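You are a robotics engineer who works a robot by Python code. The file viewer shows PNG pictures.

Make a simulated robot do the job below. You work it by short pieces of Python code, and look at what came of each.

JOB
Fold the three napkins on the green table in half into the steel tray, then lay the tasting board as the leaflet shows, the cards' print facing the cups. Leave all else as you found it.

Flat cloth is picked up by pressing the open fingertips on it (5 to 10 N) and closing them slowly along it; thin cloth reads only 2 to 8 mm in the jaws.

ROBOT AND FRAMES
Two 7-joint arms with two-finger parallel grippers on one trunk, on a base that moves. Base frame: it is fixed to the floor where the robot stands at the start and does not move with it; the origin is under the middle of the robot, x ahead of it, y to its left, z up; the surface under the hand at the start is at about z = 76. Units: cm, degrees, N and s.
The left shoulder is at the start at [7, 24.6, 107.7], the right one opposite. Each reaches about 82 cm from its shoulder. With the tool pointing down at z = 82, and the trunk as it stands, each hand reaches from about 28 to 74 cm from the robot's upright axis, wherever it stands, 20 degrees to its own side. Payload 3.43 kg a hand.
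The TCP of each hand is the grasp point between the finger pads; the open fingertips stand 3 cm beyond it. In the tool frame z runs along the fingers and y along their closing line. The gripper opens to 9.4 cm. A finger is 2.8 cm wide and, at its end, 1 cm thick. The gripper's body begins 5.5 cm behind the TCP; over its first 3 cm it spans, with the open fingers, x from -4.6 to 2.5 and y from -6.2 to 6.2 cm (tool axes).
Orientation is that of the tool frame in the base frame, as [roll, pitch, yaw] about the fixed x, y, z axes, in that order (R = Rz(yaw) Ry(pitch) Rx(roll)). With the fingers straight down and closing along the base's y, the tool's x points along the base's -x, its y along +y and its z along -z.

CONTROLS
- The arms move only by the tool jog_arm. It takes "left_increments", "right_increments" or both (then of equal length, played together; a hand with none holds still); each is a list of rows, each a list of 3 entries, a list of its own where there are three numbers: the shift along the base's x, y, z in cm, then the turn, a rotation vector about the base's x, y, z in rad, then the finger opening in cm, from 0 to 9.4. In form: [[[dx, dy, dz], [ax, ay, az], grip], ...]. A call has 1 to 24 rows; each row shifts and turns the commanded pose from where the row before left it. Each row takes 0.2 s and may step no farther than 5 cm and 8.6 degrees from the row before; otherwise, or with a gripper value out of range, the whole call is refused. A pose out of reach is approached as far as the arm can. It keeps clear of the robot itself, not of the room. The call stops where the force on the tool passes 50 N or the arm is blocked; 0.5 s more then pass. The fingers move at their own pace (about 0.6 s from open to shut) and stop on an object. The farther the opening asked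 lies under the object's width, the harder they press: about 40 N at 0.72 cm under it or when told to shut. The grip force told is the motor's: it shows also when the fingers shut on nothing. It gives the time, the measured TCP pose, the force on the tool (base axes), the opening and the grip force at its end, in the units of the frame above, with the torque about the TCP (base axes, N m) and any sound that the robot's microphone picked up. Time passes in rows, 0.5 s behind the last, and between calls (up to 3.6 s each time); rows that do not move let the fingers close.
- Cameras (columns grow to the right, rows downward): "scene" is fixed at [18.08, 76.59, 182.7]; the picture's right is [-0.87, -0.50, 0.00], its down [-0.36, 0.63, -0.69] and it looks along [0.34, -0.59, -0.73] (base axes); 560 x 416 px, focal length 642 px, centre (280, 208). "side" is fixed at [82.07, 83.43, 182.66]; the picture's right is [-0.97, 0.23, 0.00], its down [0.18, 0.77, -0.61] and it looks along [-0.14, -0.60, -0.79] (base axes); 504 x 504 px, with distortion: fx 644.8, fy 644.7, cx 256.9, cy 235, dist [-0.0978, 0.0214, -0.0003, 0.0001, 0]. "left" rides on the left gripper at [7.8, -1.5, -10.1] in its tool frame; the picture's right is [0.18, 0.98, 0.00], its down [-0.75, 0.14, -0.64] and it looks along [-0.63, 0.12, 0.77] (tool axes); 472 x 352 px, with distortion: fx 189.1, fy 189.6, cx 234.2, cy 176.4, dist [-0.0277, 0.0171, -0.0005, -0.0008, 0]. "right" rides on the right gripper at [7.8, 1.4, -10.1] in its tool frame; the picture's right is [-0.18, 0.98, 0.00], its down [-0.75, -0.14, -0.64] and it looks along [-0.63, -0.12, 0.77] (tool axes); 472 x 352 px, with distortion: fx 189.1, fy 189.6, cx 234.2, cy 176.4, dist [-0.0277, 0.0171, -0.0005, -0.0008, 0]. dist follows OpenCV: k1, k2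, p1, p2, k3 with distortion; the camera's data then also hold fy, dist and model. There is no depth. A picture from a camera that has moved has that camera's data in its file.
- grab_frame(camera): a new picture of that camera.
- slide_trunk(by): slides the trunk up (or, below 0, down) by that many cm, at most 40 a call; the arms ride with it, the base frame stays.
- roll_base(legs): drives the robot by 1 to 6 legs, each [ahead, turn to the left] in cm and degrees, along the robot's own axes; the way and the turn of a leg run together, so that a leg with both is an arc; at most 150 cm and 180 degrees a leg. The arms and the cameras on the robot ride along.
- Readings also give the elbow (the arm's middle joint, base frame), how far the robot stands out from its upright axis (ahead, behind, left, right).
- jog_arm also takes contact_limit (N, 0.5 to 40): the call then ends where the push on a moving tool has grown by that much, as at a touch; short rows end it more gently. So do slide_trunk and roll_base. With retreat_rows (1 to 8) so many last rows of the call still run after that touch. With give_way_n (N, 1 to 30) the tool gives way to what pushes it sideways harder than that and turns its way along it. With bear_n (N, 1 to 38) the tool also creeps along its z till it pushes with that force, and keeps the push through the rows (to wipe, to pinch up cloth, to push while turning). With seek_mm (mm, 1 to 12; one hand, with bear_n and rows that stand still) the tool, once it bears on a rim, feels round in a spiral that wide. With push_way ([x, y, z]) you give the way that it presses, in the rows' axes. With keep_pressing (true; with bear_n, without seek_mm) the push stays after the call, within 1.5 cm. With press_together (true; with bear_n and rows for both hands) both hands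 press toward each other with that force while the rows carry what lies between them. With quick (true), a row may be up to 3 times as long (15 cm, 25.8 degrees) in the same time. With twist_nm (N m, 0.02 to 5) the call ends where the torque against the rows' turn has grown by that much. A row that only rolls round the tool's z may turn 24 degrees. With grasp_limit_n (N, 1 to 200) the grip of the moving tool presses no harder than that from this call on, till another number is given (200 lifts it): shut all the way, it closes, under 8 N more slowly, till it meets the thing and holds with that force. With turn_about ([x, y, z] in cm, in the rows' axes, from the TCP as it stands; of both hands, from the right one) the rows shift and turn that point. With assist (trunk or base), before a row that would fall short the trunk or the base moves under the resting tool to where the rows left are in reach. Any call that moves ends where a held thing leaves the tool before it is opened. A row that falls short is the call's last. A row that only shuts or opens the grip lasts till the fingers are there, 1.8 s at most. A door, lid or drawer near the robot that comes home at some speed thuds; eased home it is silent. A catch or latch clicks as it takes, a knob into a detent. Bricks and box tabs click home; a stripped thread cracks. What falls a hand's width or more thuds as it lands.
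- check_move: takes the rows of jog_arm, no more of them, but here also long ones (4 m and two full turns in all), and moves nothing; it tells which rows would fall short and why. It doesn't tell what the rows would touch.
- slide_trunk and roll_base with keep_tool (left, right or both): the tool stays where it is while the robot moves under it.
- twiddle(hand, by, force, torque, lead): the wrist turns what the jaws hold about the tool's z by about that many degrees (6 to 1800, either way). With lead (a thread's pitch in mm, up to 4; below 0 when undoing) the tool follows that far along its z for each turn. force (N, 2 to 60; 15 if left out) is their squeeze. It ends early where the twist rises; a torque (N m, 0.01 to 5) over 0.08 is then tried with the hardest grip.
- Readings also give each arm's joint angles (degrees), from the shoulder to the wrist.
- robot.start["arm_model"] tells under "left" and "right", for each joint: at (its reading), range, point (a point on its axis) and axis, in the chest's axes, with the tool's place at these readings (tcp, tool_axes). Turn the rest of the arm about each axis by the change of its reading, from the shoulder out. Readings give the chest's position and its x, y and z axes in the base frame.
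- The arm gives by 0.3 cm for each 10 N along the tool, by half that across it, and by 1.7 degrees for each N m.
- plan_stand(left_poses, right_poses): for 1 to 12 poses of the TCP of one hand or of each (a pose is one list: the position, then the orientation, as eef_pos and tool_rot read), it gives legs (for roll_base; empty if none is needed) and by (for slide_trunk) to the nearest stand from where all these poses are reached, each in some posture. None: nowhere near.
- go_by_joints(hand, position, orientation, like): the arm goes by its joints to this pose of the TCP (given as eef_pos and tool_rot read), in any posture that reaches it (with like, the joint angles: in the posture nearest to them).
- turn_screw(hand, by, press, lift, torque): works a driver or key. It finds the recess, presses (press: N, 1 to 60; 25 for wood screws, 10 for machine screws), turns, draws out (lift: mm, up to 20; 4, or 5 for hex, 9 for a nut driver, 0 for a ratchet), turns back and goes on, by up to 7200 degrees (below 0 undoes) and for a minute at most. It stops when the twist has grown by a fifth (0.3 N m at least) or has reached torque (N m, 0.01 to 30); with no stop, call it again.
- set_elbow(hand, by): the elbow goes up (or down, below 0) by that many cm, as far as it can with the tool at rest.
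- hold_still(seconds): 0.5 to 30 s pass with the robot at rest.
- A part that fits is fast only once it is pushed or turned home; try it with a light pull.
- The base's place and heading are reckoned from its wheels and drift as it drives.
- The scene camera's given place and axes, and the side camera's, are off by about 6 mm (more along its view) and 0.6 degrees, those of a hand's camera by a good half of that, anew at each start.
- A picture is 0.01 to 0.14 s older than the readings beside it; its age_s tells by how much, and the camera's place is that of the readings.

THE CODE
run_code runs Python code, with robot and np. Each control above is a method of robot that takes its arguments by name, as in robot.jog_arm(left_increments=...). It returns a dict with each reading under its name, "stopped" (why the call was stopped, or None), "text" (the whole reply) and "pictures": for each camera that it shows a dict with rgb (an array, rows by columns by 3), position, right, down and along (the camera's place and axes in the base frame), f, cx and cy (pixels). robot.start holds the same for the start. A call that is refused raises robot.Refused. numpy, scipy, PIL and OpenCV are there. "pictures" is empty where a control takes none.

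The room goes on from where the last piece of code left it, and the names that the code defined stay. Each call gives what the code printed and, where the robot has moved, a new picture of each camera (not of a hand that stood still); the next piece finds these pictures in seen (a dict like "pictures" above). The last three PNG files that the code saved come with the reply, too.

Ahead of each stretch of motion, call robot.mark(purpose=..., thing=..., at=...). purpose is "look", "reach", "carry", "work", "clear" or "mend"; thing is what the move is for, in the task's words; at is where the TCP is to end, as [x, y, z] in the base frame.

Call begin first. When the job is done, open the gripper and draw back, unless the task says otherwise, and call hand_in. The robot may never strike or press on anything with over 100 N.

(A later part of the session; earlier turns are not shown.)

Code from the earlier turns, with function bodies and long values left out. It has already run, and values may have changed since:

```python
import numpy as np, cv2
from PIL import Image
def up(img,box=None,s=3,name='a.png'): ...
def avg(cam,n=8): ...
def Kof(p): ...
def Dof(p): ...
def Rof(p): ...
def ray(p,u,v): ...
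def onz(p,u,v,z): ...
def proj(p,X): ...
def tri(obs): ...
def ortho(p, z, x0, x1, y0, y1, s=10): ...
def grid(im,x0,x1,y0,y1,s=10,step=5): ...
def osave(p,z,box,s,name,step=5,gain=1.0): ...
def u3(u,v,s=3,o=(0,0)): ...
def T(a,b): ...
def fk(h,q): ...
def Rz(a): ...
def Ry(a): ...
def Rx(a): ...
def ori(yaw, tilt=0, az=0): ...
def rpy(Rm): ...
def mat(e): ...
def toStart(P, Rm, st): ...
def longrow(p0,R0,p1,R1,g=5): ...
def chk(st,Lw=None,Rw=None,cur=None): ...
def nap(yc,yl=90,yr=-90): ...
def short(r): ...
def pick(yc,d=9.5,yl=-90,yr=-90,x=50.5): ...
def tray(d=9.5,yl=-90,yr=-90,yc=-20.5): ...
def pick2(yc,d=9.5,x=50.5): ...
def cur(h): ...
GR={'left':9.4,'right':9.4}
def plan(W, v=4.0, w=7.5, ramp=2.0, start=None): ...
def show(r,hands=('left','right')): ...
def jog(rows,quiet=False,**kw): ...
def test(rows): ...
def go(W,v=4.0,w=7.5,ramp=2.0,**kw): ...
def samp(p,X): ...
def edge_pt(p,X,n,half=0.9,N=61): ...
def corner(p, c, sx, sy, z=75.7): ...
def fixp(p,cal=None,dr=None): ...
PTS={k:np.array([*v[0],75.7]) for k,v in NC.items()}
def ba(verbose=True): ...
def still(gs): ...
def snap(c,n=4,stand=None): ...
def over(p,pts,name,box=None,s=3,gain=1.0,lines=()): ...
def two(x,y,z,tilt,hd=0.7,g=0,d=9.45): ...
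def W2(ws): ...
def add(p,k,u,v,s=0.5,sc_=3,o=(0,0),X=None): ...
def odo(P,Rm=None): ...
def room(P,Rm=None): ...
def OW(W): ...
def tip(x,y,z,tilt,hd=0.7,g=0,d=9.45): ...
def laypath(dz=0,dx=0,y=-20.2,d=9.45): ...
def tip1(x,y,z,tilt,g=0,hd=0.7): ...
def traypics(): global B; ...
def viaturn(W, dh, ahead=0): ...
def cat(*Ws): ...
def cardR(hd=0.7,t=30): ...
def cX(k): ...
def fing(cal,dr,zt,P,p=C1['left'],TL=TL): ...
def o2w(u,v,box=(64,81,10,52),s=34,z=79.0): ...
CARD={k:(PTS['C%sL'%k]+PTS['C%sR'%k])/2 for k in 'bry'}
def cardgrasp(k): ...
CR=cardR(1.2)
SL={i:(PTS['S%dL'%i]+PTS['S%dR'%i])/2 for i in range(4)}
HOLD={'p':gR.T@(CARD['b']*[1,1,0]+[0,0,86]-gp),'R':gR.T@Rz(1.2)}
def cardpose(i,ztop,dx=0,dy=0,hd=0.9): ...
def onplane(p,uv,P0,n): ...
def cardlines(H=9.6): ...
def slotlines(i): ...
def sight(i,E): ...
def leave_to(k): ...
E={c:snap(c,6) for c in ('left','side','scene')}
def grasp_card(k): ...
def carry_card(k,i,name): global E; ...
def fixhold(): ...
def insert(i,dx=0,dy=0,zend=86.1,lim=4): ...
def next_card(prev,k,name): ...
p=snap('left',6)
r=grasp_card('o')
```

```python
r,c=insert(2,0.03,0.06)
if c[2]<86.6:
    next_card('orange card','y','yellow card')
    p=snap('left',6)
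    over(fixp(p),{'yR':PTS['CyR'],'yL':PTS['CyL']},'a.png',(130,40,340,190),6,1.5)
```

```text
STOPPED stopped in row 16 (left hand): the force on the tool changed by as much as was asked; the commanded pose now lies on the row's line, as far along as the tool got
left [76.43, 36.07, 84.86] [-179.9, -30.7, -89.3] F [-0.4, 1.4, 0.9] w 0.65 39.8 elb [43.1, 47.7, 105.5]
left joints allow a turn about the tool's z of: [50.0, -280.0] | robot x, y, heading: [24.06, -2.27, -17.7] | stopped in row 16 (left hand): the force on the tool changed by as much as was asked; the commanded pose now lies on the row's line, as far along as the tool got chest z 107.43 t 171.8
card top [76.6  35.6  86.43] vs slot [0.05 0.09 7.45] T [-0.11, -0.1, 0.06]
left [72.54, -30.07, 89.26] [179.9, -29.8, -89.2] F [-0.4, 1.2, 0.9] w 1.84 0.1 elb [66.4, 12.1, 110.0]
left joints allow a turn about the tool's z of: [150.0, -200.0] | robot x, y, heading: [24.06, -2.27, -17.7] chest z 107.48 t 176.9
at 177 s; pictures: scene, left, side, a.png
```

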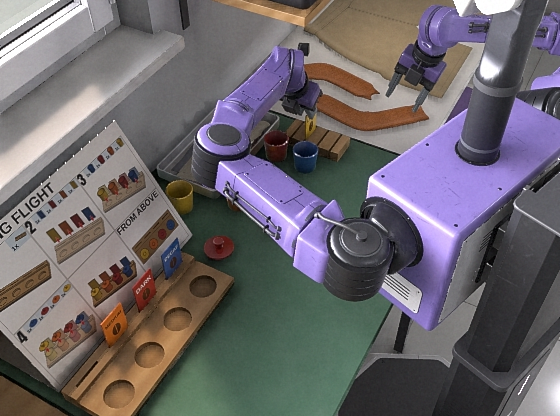

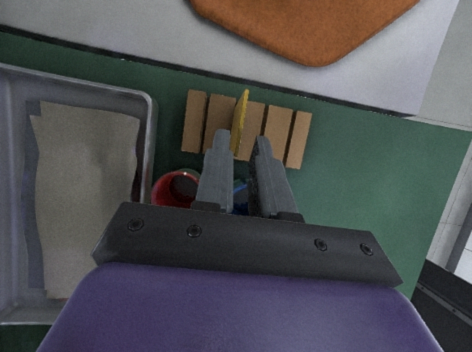

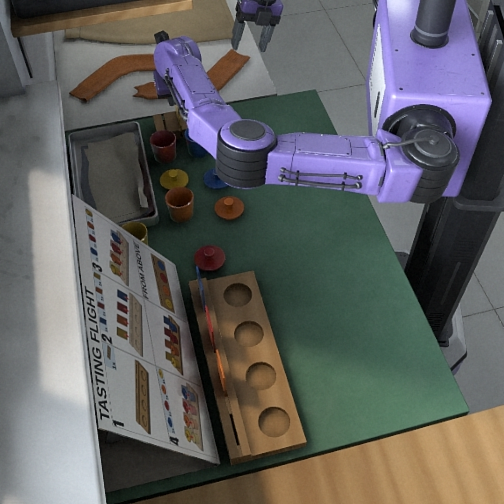

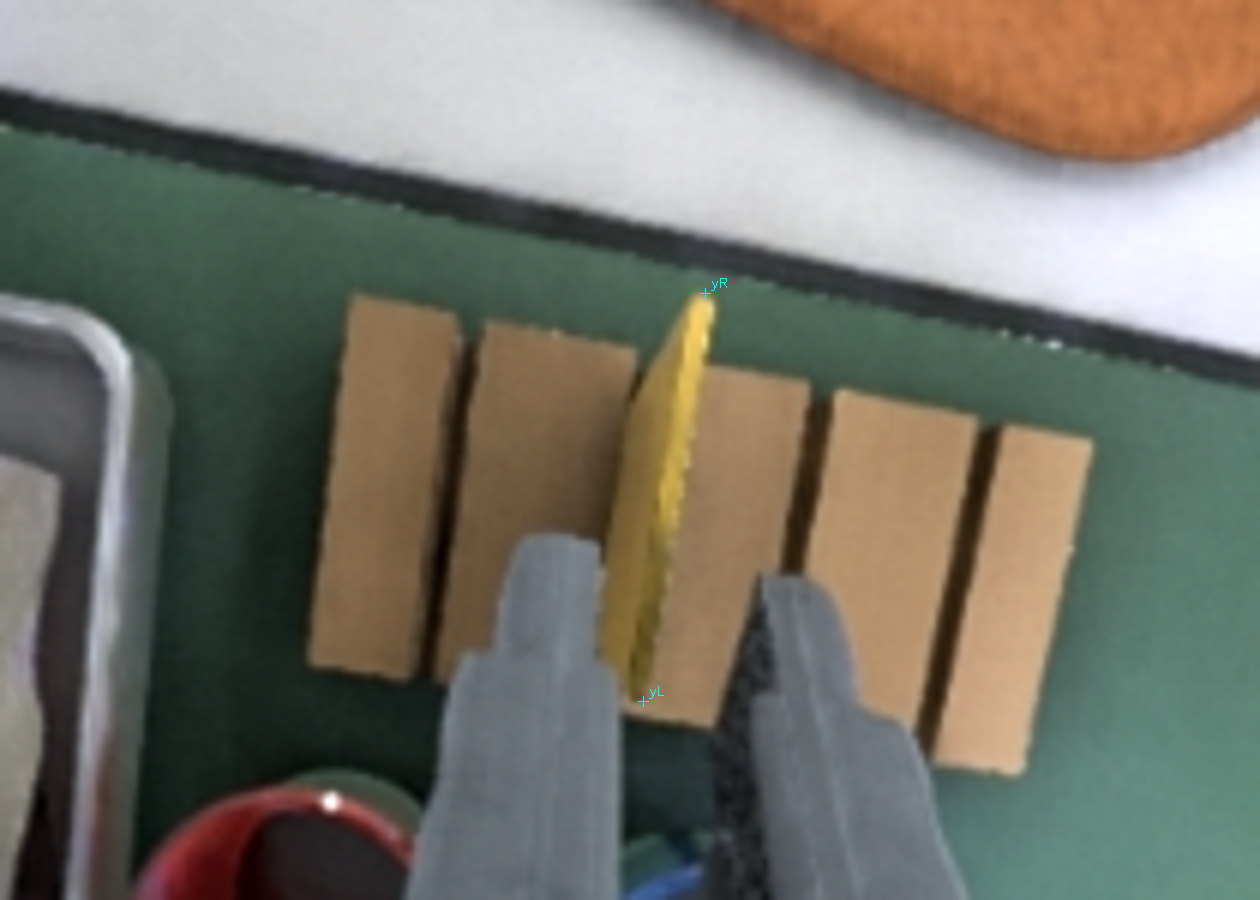

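```python
print(test(plan(OW({'left':[(np.array([72,0,91.5]),CR,0),(np.array([76.4,45,88]),CR,0),(np.array([76.4,45,84.5]),CR,0)]}))))
r=grasp_card('y');fixhold()
if r['left_grip_width']>0.4: carry_card('y',3,'yellow card')
Image.open('a.png').resize((1575,1050)).save('b.png')
```

```text
every row is in reach
left [72.68, -32.91, 84.41] [-179.9, -30.1, -88.8] F [-0.9, 1.1, 0.8] w 1.84 0.1 elb [65.5, 8.9, 107.1]
left joints allow a turn about the tool's z of: [150.0, -200.0] | robot x, y, heading: [24.06, -2.27, -17.7] chest z 107.48 t 178.3
left [72.67, -32.93, 84.35] [-179.9, -30.1, -88.8] F [-1.3, 0.7, 0.3] w 0.65 40.0 elb [65.5, 8.9, 107.0]
left joints allow a turn about the tool's z of: [150.0, -200.0] | robot x, y, heading: [24.06, -2.27, -17.7] chest z 107.48 t 179.5
left [72.64, -32.89, 87.34] [-179.9, -30.1, -88.8] F [-0.4, 0.2, -0.2] w 0.65 39.9 elb [65.5, 9.2, 108.6]
left joints allow a turn about the tool's z of: [140.0, -200.0] | robot x, y, heading: [24.06, -2.27, -17.7] chest z 107.48 t 180.8
left [76.35, 44.87, 88.21] [-179.9, -30.0, -89.6] F [-1.5, -0.6, 0.5] w 0.65 39.9 elb [43.3, 47.7, 106.1]
left joints allow a turn about the tool's z of: [40.0, -300.0] | robot x, y, heading: [24.06, -2.27, -17.7] chest z 107.44 t 186.0
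top vs slot [ 0.06  0.08 10.88] bottom [0.08 0.1  1.28]
at 186 s; pictures: scene, left, side, b.png
```

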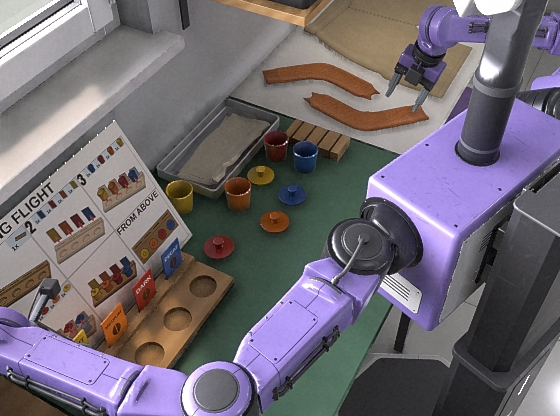

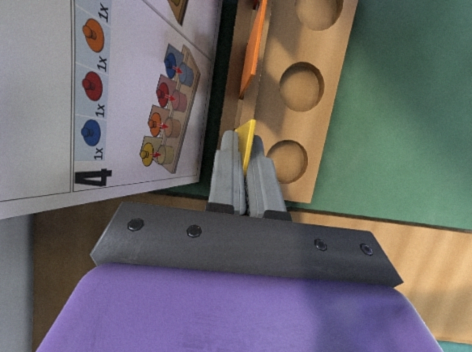

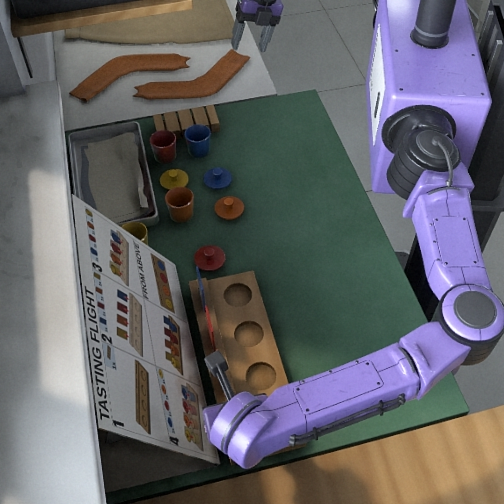

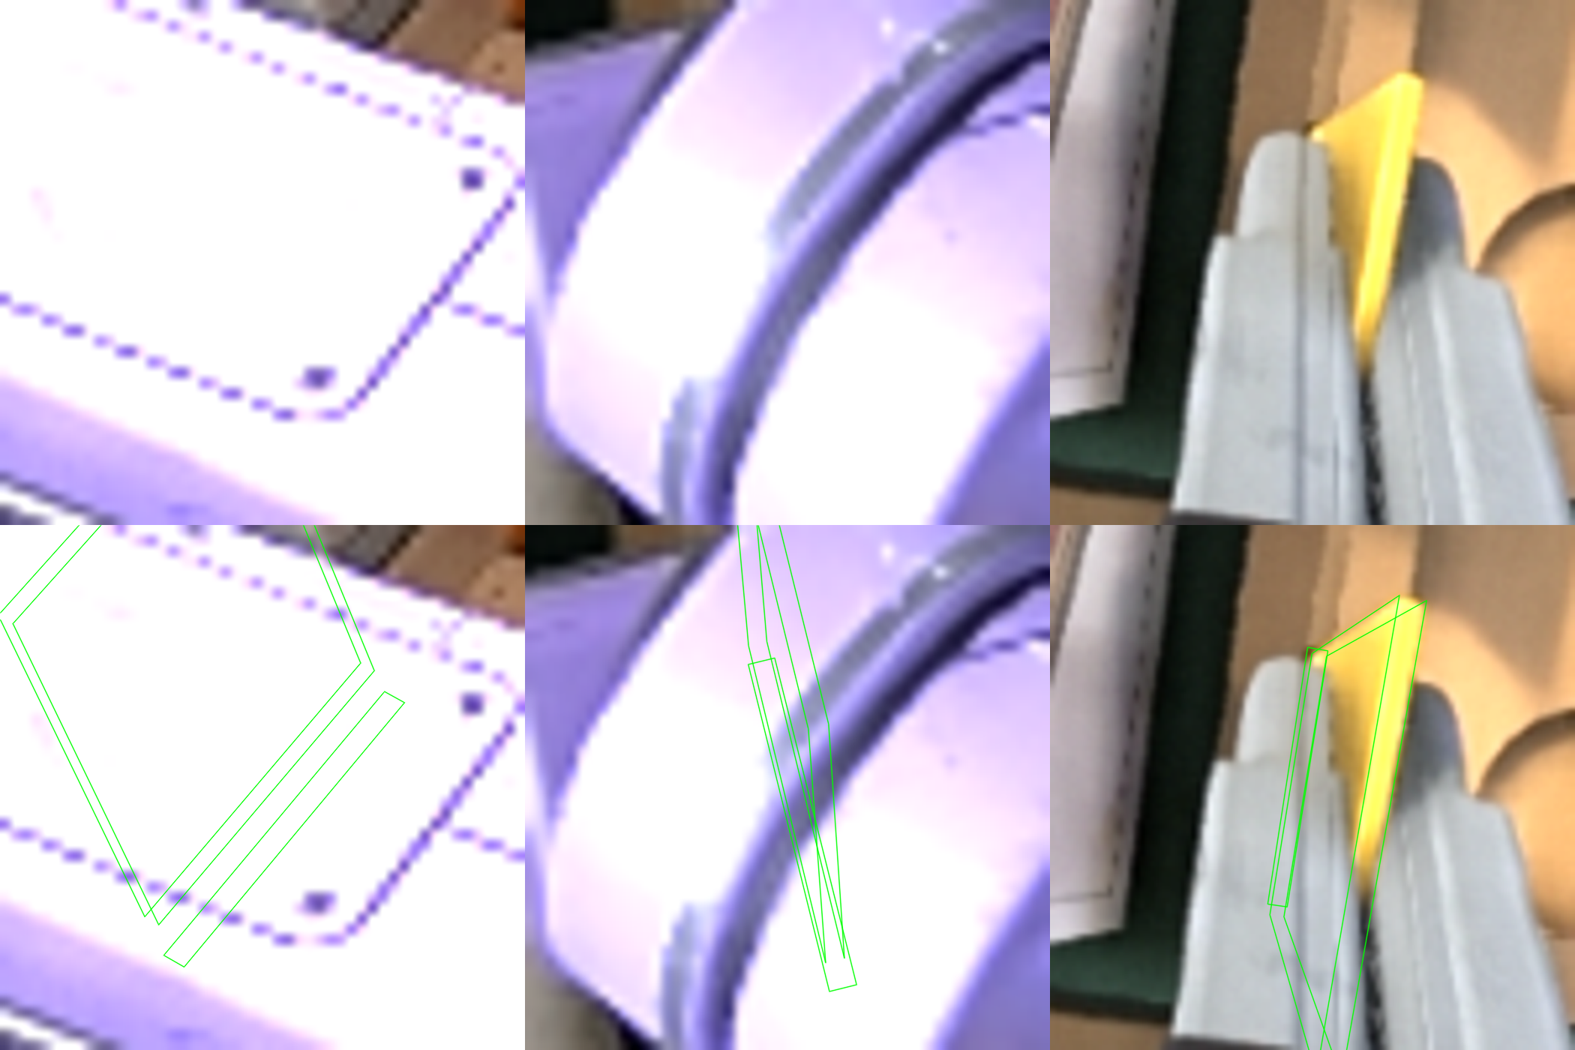

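```python
r,c=insert(3,0.03,0.06)
F={c:snap(c,8) for c in ('side','scene')}
osave(fixp(F['side']),81.9,(62,94,-32,8),30,'a.png',step=1,gain=1.9);osave(fixp(F['scene']),81.9,(62,94,-32,8),30,'b.png',step=1,gain=1.5)
```

```text
STOPPED stopped in row 9 (left hand): the force on the tool changed by as much as was asked; the commanded pose now lies on the row's line, as far along as the tool got
left [76.33, 44.85, 86.99] [-179.8, -30.0, -89.1] F [-0.2, -0.5, 0.8] w 0.65 40.3 elb [43.3, 47.7, 105.9]
left joints allow a turn about the tool's z of: [40.0, -300.0] | robot x, y, heading: [24.06, -2.27, -17.7] | stopped in row 9 (left hand): the force on the tool changed by as much as was asked; the commanded pose now lies on the row's line, as far along as the tool got chest z 107.43 t 188.3
card top [76.47 44.39 88.64] vs slot [0.05 0.06 9.66] T [0.07, -0.07, 0.06]
at 188 s; pictures: scene, left, side, a.png, b.png
```

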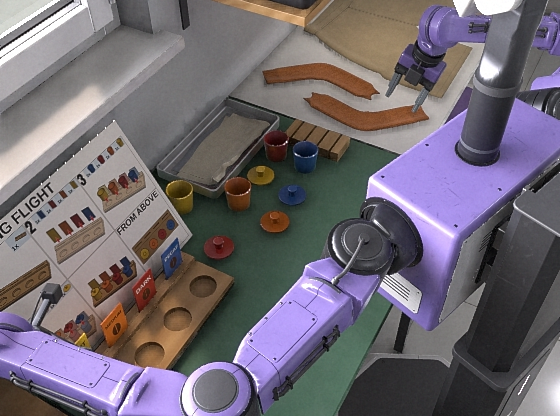

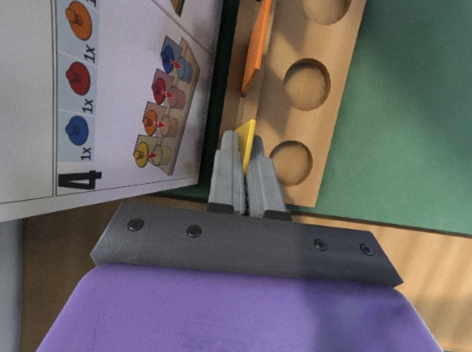

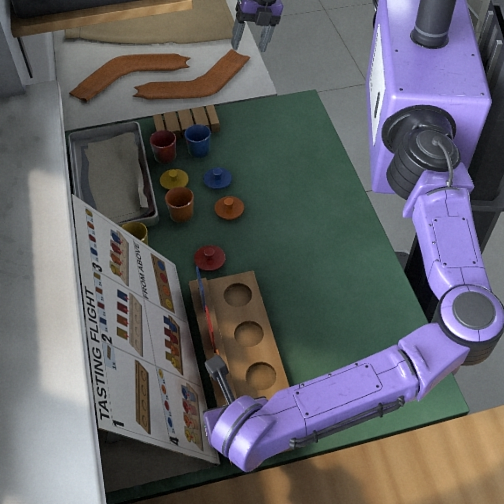

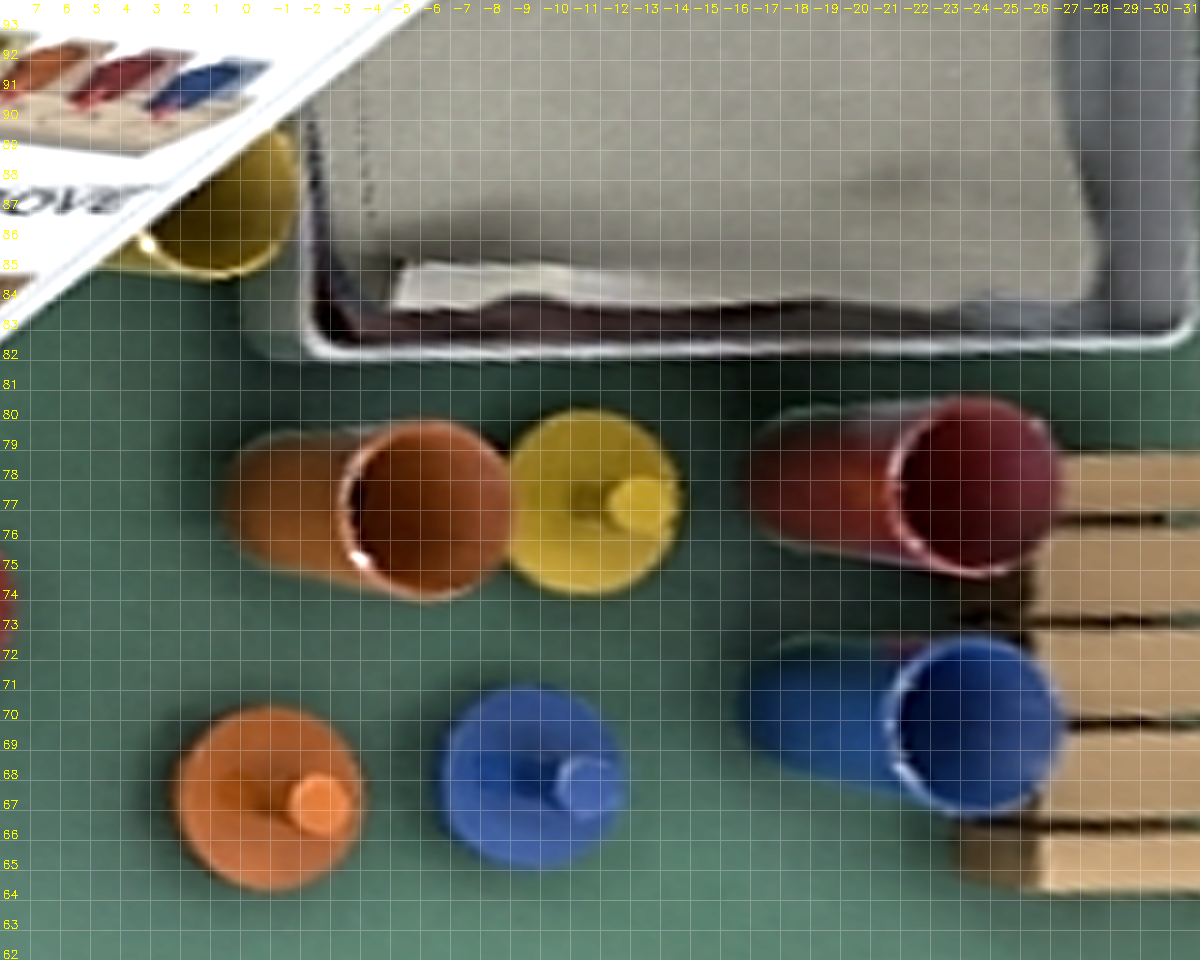

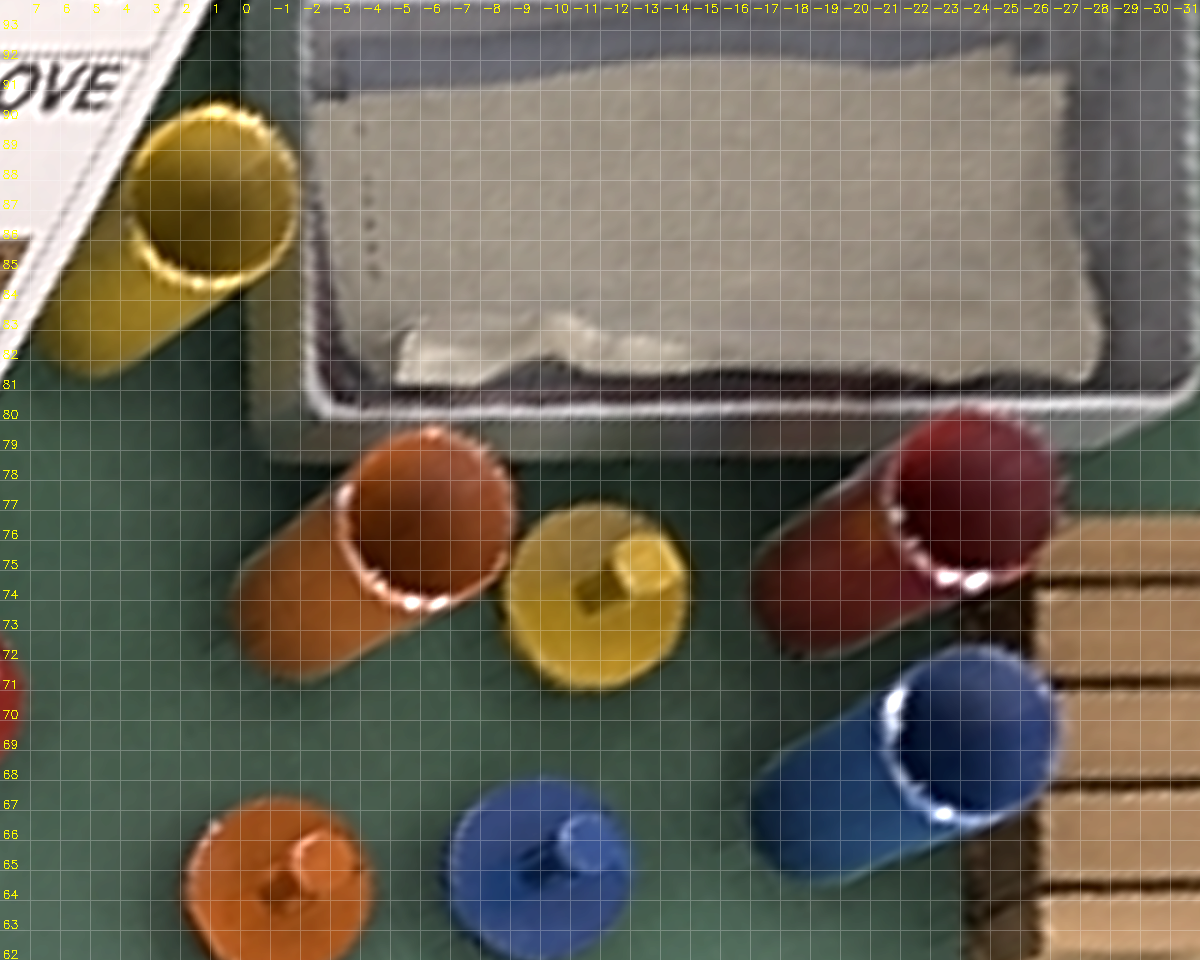

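```python
G=snap('left',16);pl=fixp(G)
im1=over(pl,{},None,(222,100,262,145),22,1.1);im2=over(pl,{},None,(222,100,262,145),22,1.1,cardlines()+slotlines(3)+slotlines(2))
Image.fromarray(np.hstack([im1,im2])).save('a.png')
osave(pl,79,(64,81,30,52),50,'b.png',step=1);osave(fixp(E['left']),79,(64,81,30,52),50,'c.png',step=1)
print(SL[3],cardlines(),r['left_torque'],r['left_wrist_force'])
```

```text
[76.42 44.33 78.98] [array([[76.57, 47.1 , 88.64],
       [76.68, 41.7 , 88.63],
       [76.7 , 41.71, 79.03],
       [76.59, 47.11, 79.04],
       [76.57, 47.1 , 88.64]]), array([[76.27, 47.09, 88.64],
       [76.38, 41.69, 88.63],
       [76.4 , 41.71, 79.03],
       [76.29, 47.11, 79.04],
       [76.27, 47.09, 88.64]])] [0.07, -0.07, 0.06] [-0.2, -0.5, 0.8]
at 188 s; pictures: a.png, b.png, c.png
```

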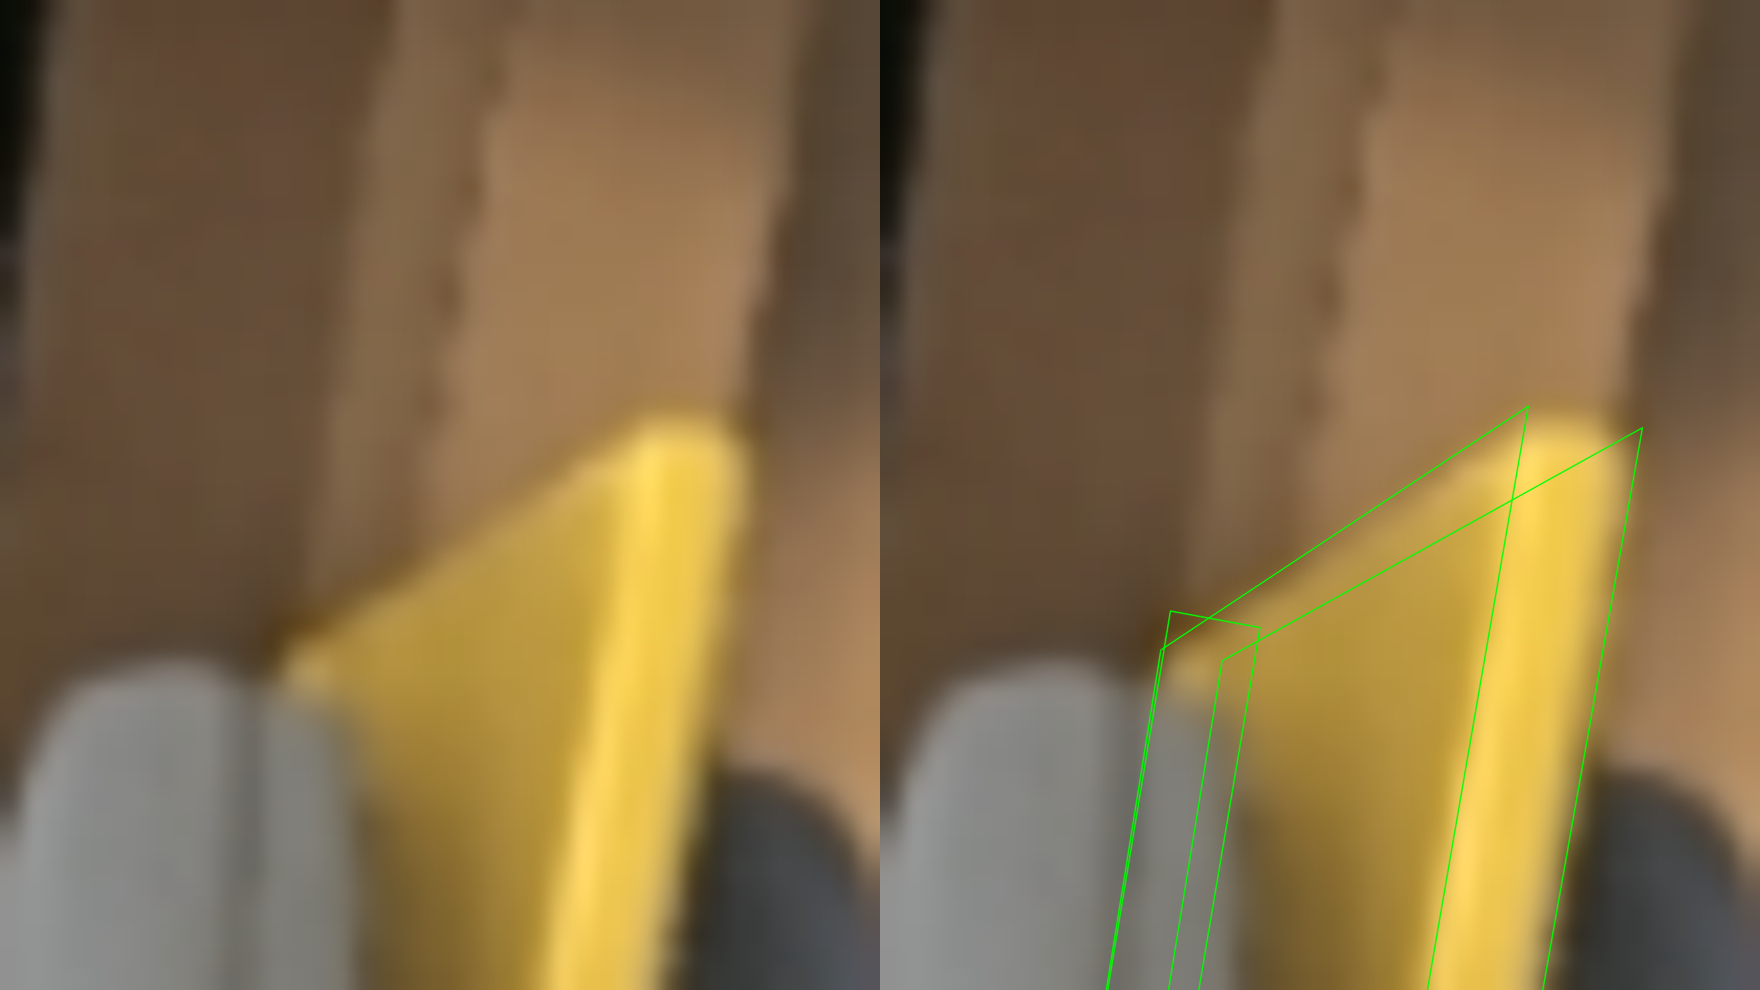

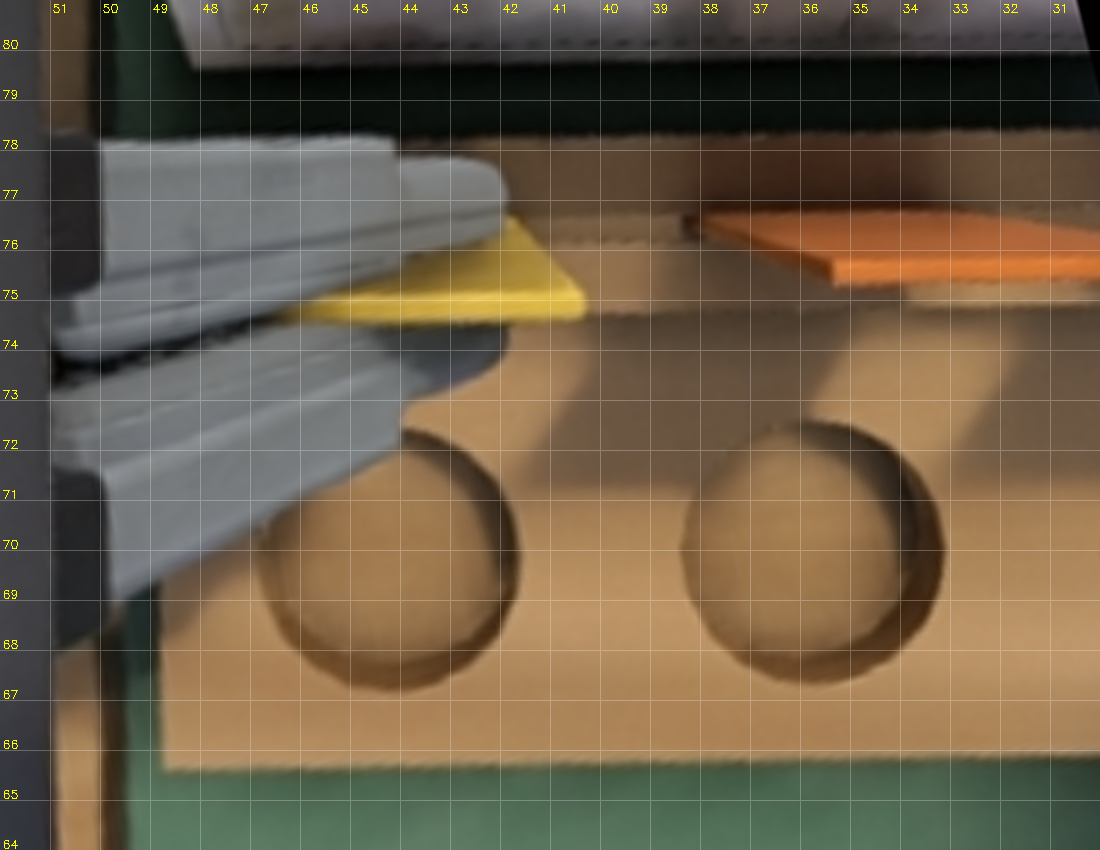

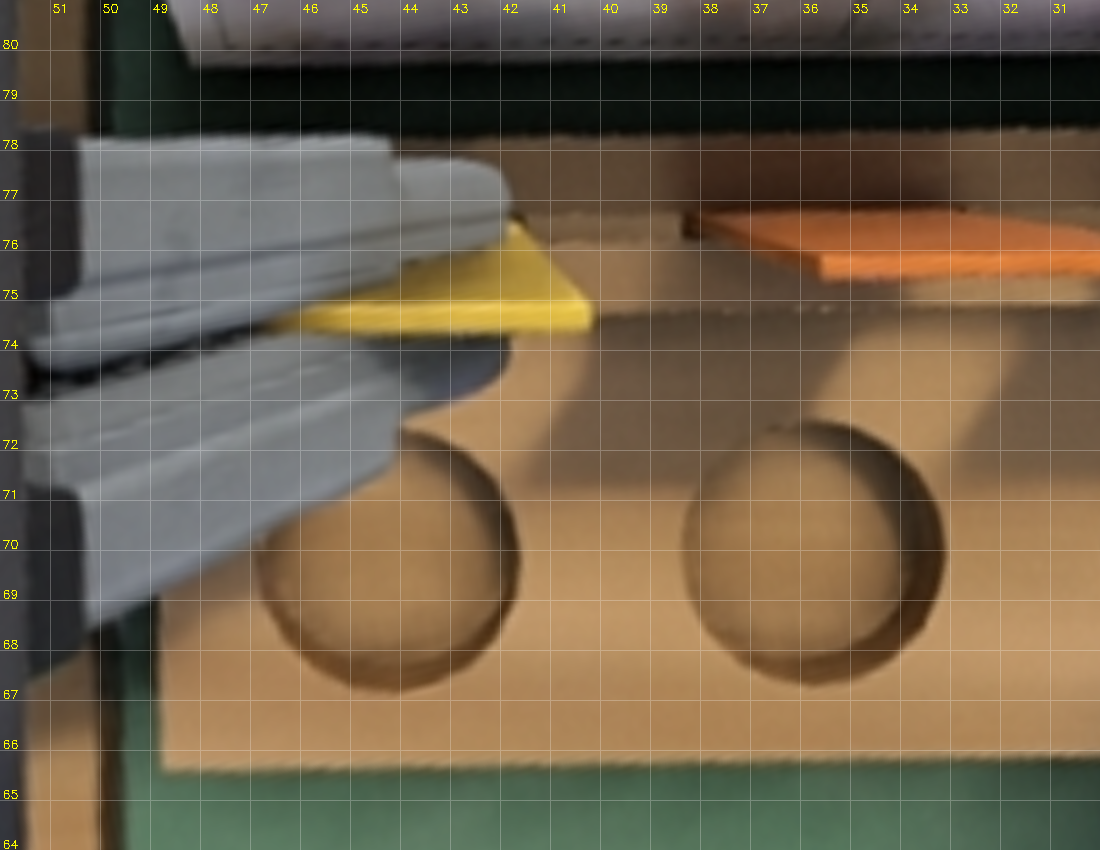

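```python
robot.mark(purpose='mend',thing='yellow card',at=[76.2,44.8,84.8])
rows=[[[0,0,0.2],[0,0,0],0],[[-0.11,-0.07,0],[0,0,0],0],[[0,0,0],[0,0,0],0]]+[[[0,0,-0.2],[0,0,0],0]]*3+[[[0,0,-0.35],[0,0,0],0]]*4+[[[0,0,-0.18],[0,0,0],0]]*4
r=jog({'left':rows},contact_limit=4);gp,gR=room(*cur('left'));c=gp+gR@HOLD['p'];print('vs slot',c-SL[3],r['left_torque'])
```

```text
STOPPED stopped in row 14 (left hand): the force on the tool changed by as much as was asked; the commanded pose now lies on the row's line, as far along as the tool got
left [76.22, 44.77, 84.79] [-179.9, -30.0, -89.1] F [-0.4, 0.1, 0.9] w 0.65 40.2 elb [43.4, 47.7, 105.7]
left joints allow a turn about the tool's z of: [40.0, -300.0] | robot x, y, heading: [24.06, -2.27, -17.7] | stopped in row 14 (left hand): the force on the tool changed by as much as was asked; the commanded pose now lies on the row's line, as far along as the tool got chest z 107.43 t 191.8
vs slot [-0.06 -0.02  7.46] [0.0, -0.09, 0.06]
at 192 s; pictures: scene, left, side
```

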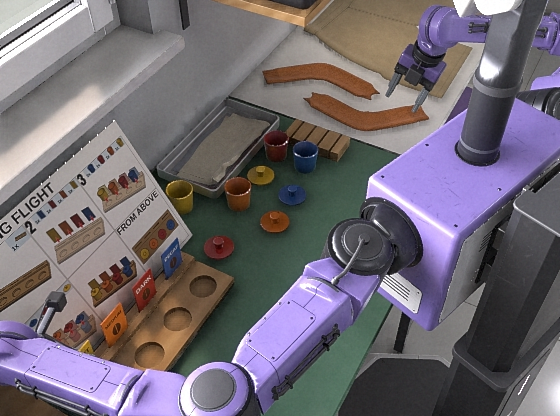

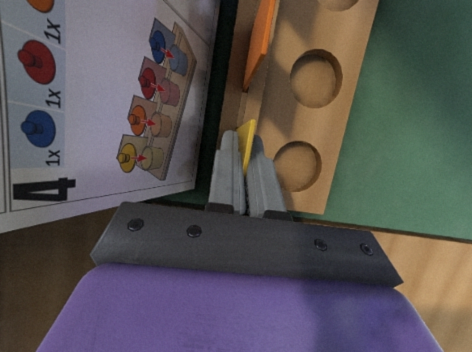

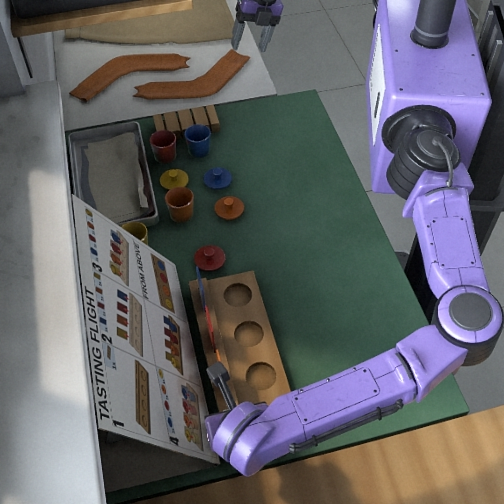

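```python
CUP={'y':np.array([87.75,0.55]),'o':np.array([76.97,-6.67]),'r':np.array([77.73,-25.05]),'b':np.array([69.72,-24.95])}
gp,gR=room(*cur('left'))
robot.mark(purpose='clear',thing='yellow card',at=list(odo(gp+[-0.5,-1.5,7])))
jog({'left':still([1.9])},quiet=True)
V=ori(-90)
robot.mark(purpose='reach',thing='yellow cup',at=list(odo([*CUP['y'],82.2])))
r=go(OW({'left':[(gp+[0,0,4.5],gR,1.9),(gp+[-0.5,-1.5,7],gR,2.2),(np.array([73,22,92]),cardR(0,12),5),(np.array([75,6,91.5]),V,7),(np.array([81.5,0.7,90]),V,7.6),(np.array([87.75,0.4,86.5]),V,7.6)]}),v=4.3,ramp=2)
def circ(c,z,R): 
    t=np.linspace(0,2*np.pi,61);return np.stack([c[0]+R*np.cos(t),c[1]+R*np.sin(t),0*t+z],1)
G=snap('left',6);over(fixp(G),{},'a.png',gain=1.5,lines=[circ(CUP['y'],81.45,3),circ(CUP['o'],81.45,3)])
```

```text
left [87.45, 0.25, 86.51] [179.9, 0.0, -90.1] F [-0.4, -0.5, 0.5] w 7.56 0.0 elb [66.4, 26.2, 108.9]
left joints allow a turn about the tool's z of: [110.0, -280.0] | robot x, y, heading: [24.06, -2.27, -17.7] chest z 107.55 t 196.4
at 196 s; pictures: scene, left, side, a.png
```

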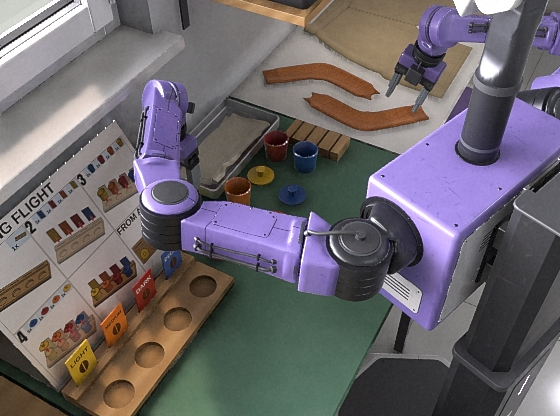

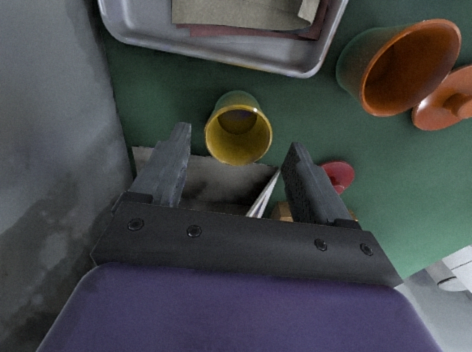

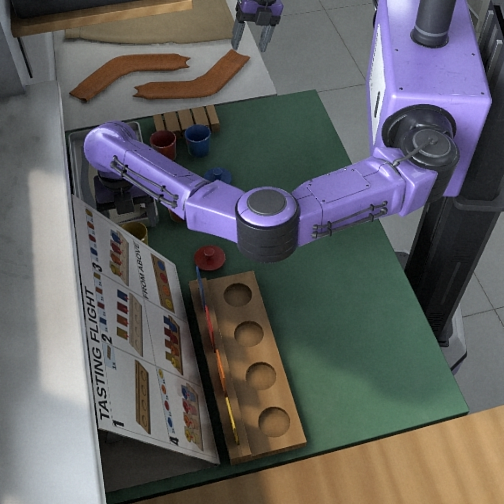

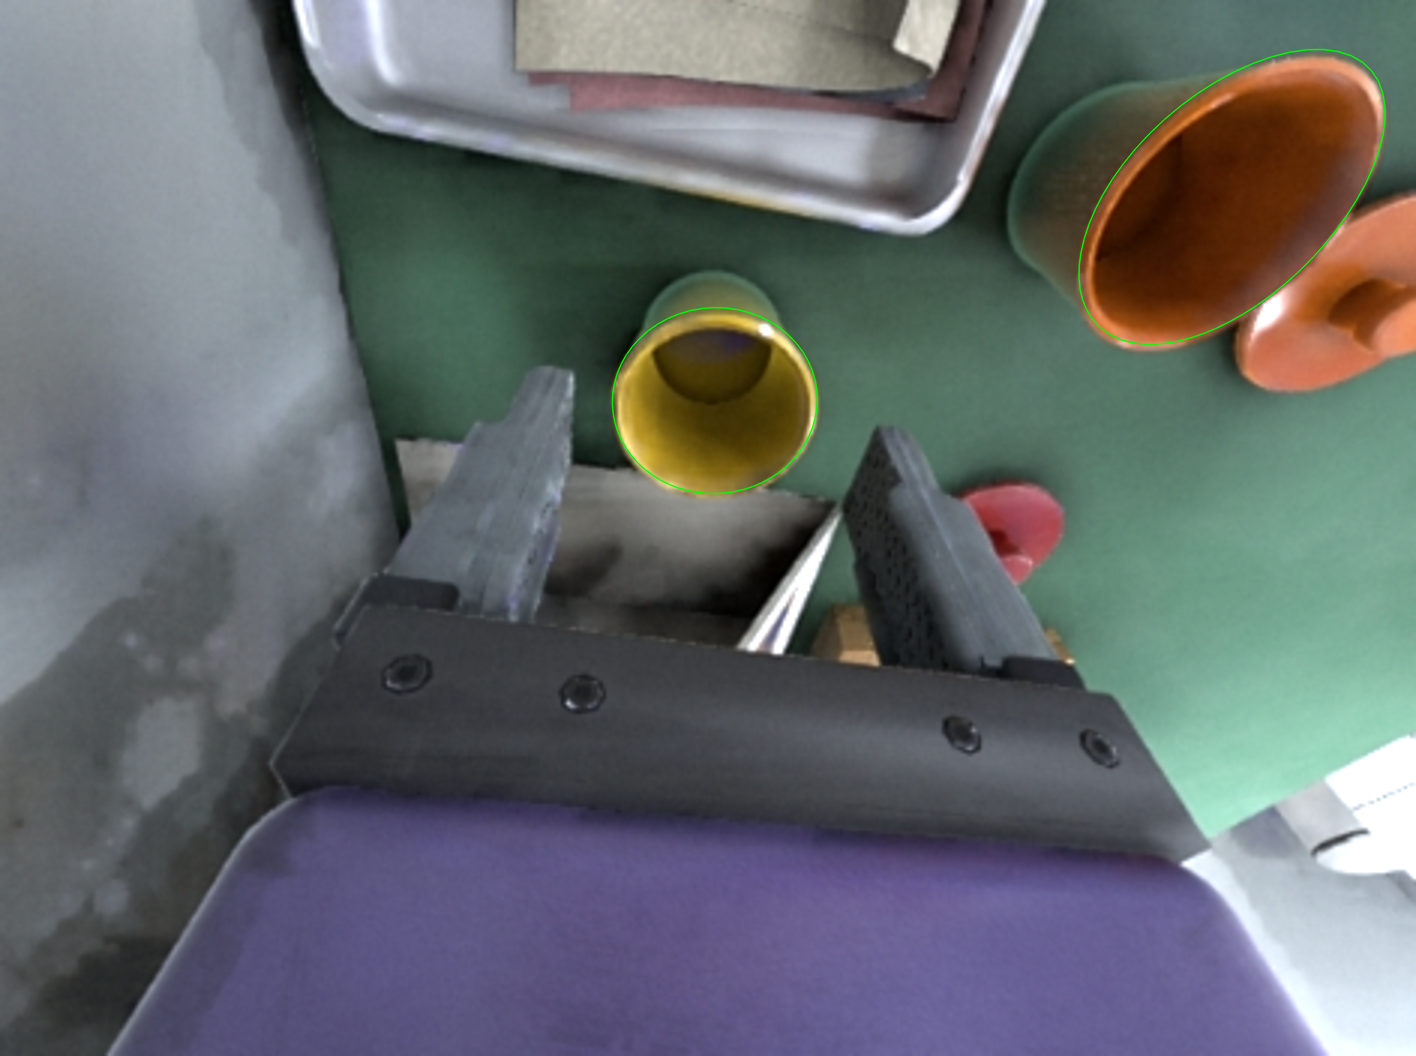

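```python
for k in CUP: CUP[k]=CUP[k]+[0,0.08]
WELL={i:SL[i][:2]+(Rz(0.9)@[-6.88,0,0])[:2] for i in range(4)};print(WELL)
def grasp_cup(k,Rm):
    r=go(OW({'left':[(np.r_[CUP[k],82.3],Rm,GR['left'])]}),v=2)
    r=jog({'left':still([0,0])},grasp_limit_n=15);return r
r=grasp_cup('y',V)
if 5.3<r['left_grip_width']<6.3:
    gp,gR=room(*cur('left'));OFF=gR.T@(np.r_[gp[0],CUP['y'][1],81.55]-gp);print(OFF)
    robot.mark(purpose='carry',thing='yellow cup',at=list(odo([*WELL[3],83])))
    w=WELL[3]
    r=go(OW({'left':[(gp+[0,0,3],gR,0),(np.array([82,1.0,88.5]),V,0),(np.array([71,3.5,89]),V,0),(np.array([68.5,16,88.5]),V,0),(np.array([69,w[1]-4,87]),V,0),(np.r_[w,85.3],V,0)]}),v=3,ramp=3)
    G={c:snap(c,6) for c in ('left','side','scene')}
    gp,gR=room(*cur('left'));cc=gp+gR@OFF;print(cc,w)
    over(fixp(G['left']),{},'a.png',(120,30,360,230),5,1.2,lines=[circ(cc,cc[2],3),circ(cc,cc[2]-5.5,2.45),circ(w,77.9,2.73),circ(WELL[2],77.9,2.73)])
```

```text
{0: array([69.92, 17.76]), 1: array([69.79, 26.58]), 2: array([69.66, 35.41]), 3: array([69.54, 44.22])}
left [87.52, 0.55, 82.28] [-180.0, 0.0, -90.1] F [-0.4, 0.2, 0.5] w 7.56 0.0 elb [66.5, 26.1, 107.0]
left joints allow a turn about the tool's z of: [110.0, -270.0] | robot x, y, heading: [24.06, -2.27, -17.7] chest z 107.55 t 198.0
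left [87.53, 0.55, 82.34] [-180.0, 0.0, -90.1] F [-0.4, -0.1, 0.3] w 5.83 12.4 elb [66.5, 26.1, 107.1]
left joints allow a turn about the tool's z of: [110.0, -270.0] | robot x, y, heading: [24.06, -2.27, -17.7] chest z 107.55 t 200.3
[0.04 0.   0.79]
left [69.38, 44.17, 85.22] [179.8, -0.2, -90.1] F [-0.2, -0.1, -0.3] w 5.83 12.3 elb [36.1, 48.1, 105.5]
left joints allow a turn about the tool's z of: [60.0, -330.0] | robot x, y, heading: [24.06, -2.27, -17.7] chest z 107.46 t 205.6
[69.51 44.19 84.43] [69.54 44.22]
at 206 s; pictures: scene, left, side, a.png
```

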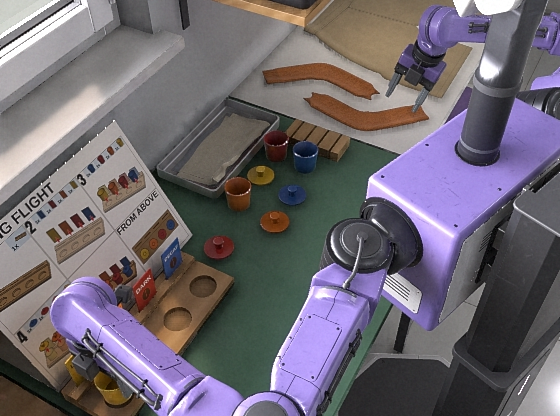

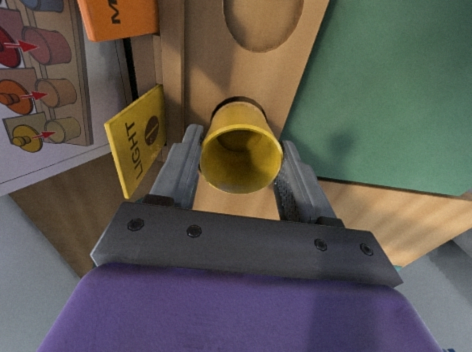

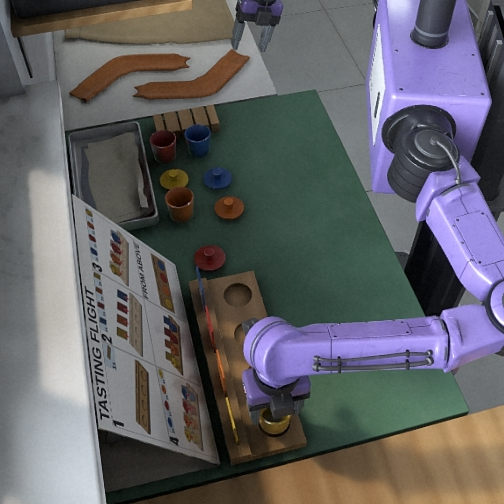

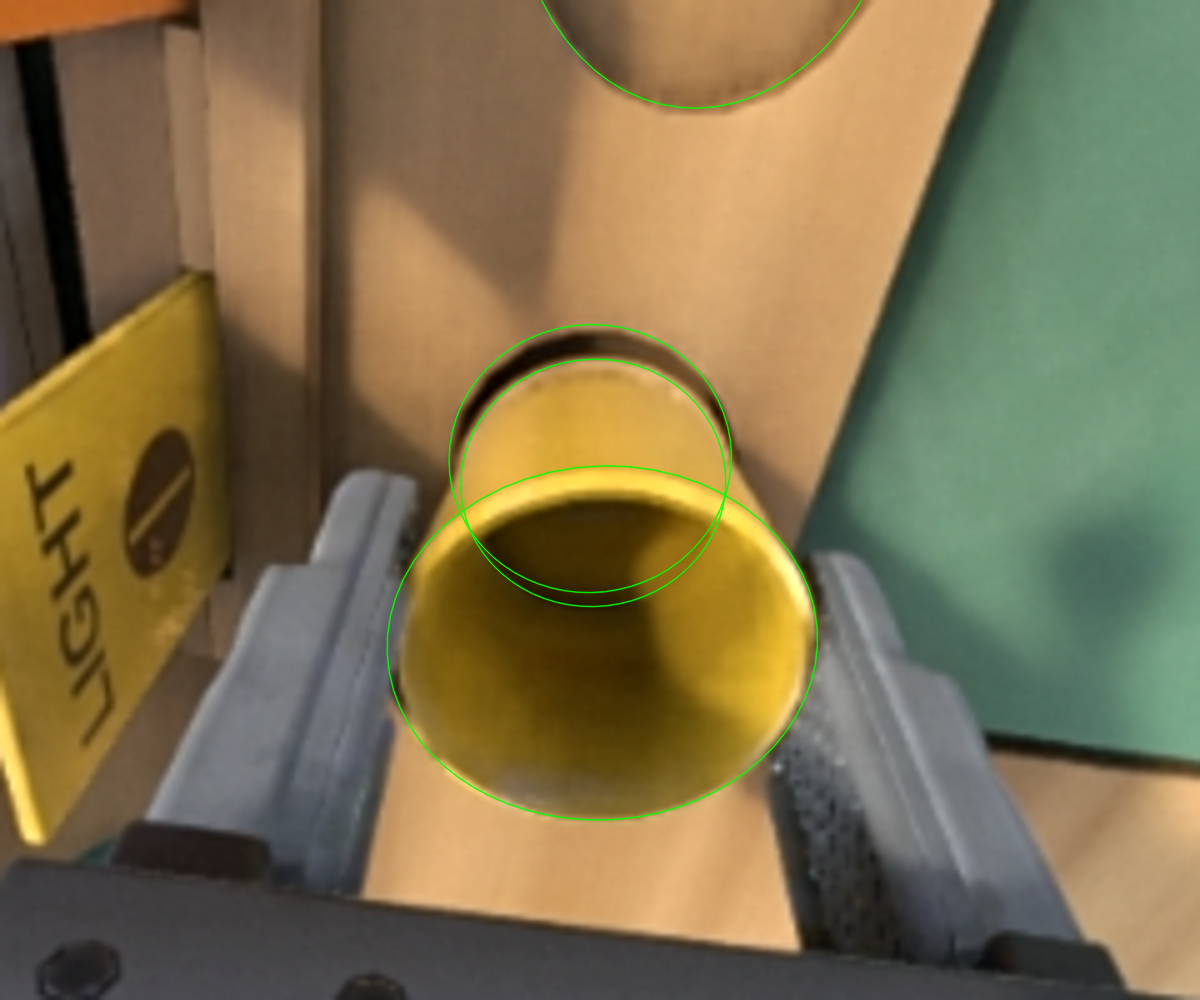

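```python
def seat(target,off,zstart,zend,Rm,lim=3.5):
    # bring the held point (tool offset off) to target xy and go down
    p1=odo(np.r_[target,zstart]-Rm@off);R1=odo([0,0,0],Rm)[1]
    rows=plan({'left':[(p1,R1,0)]},v=0.45,ramp=1)['left'];n=int(np.ceil((zstart-zend)/0.22))
    rows+=[[[0,0,-(zstart-zend)/n],[0,0,0],0]]*n
    r=jog({'left':rows},contact_limit=lim);gp,gR=room(*cur('left'));c=gp+gR@off;print('held point',c,'target',target);return r,c
r,c=seat(WELL[3]+[0,0.06],OFF,83.3,81.8,V)
```

```text
STOPPED stopped in row 11 (left hand): the force on the tool changed by as much as was asked; the commanded pose now lies on the row's line, as far along as the tool got
left [69.46, 44.24, 83.36] [-179.7, 0.1, -90.6] F [0.7, -0.2, 0.8] w 5.83 12.5 elb [36.1, 48.0, 105.1]
left joints allow a turn about the tool's z of: [60.0, -330.0] | robot x, y, heading: [24.06, -2.27, -17.7] | stopped in row 11 (left hand): the force on the tool changed by as much as was asked; the commanded pose now lies on the row's line, as far along as the tool got chest z 107.45 t 208.2
held point [69.6  44.27 82.57] target [69.54 44.28]
at 208 s; pictures: scene, left, side
```

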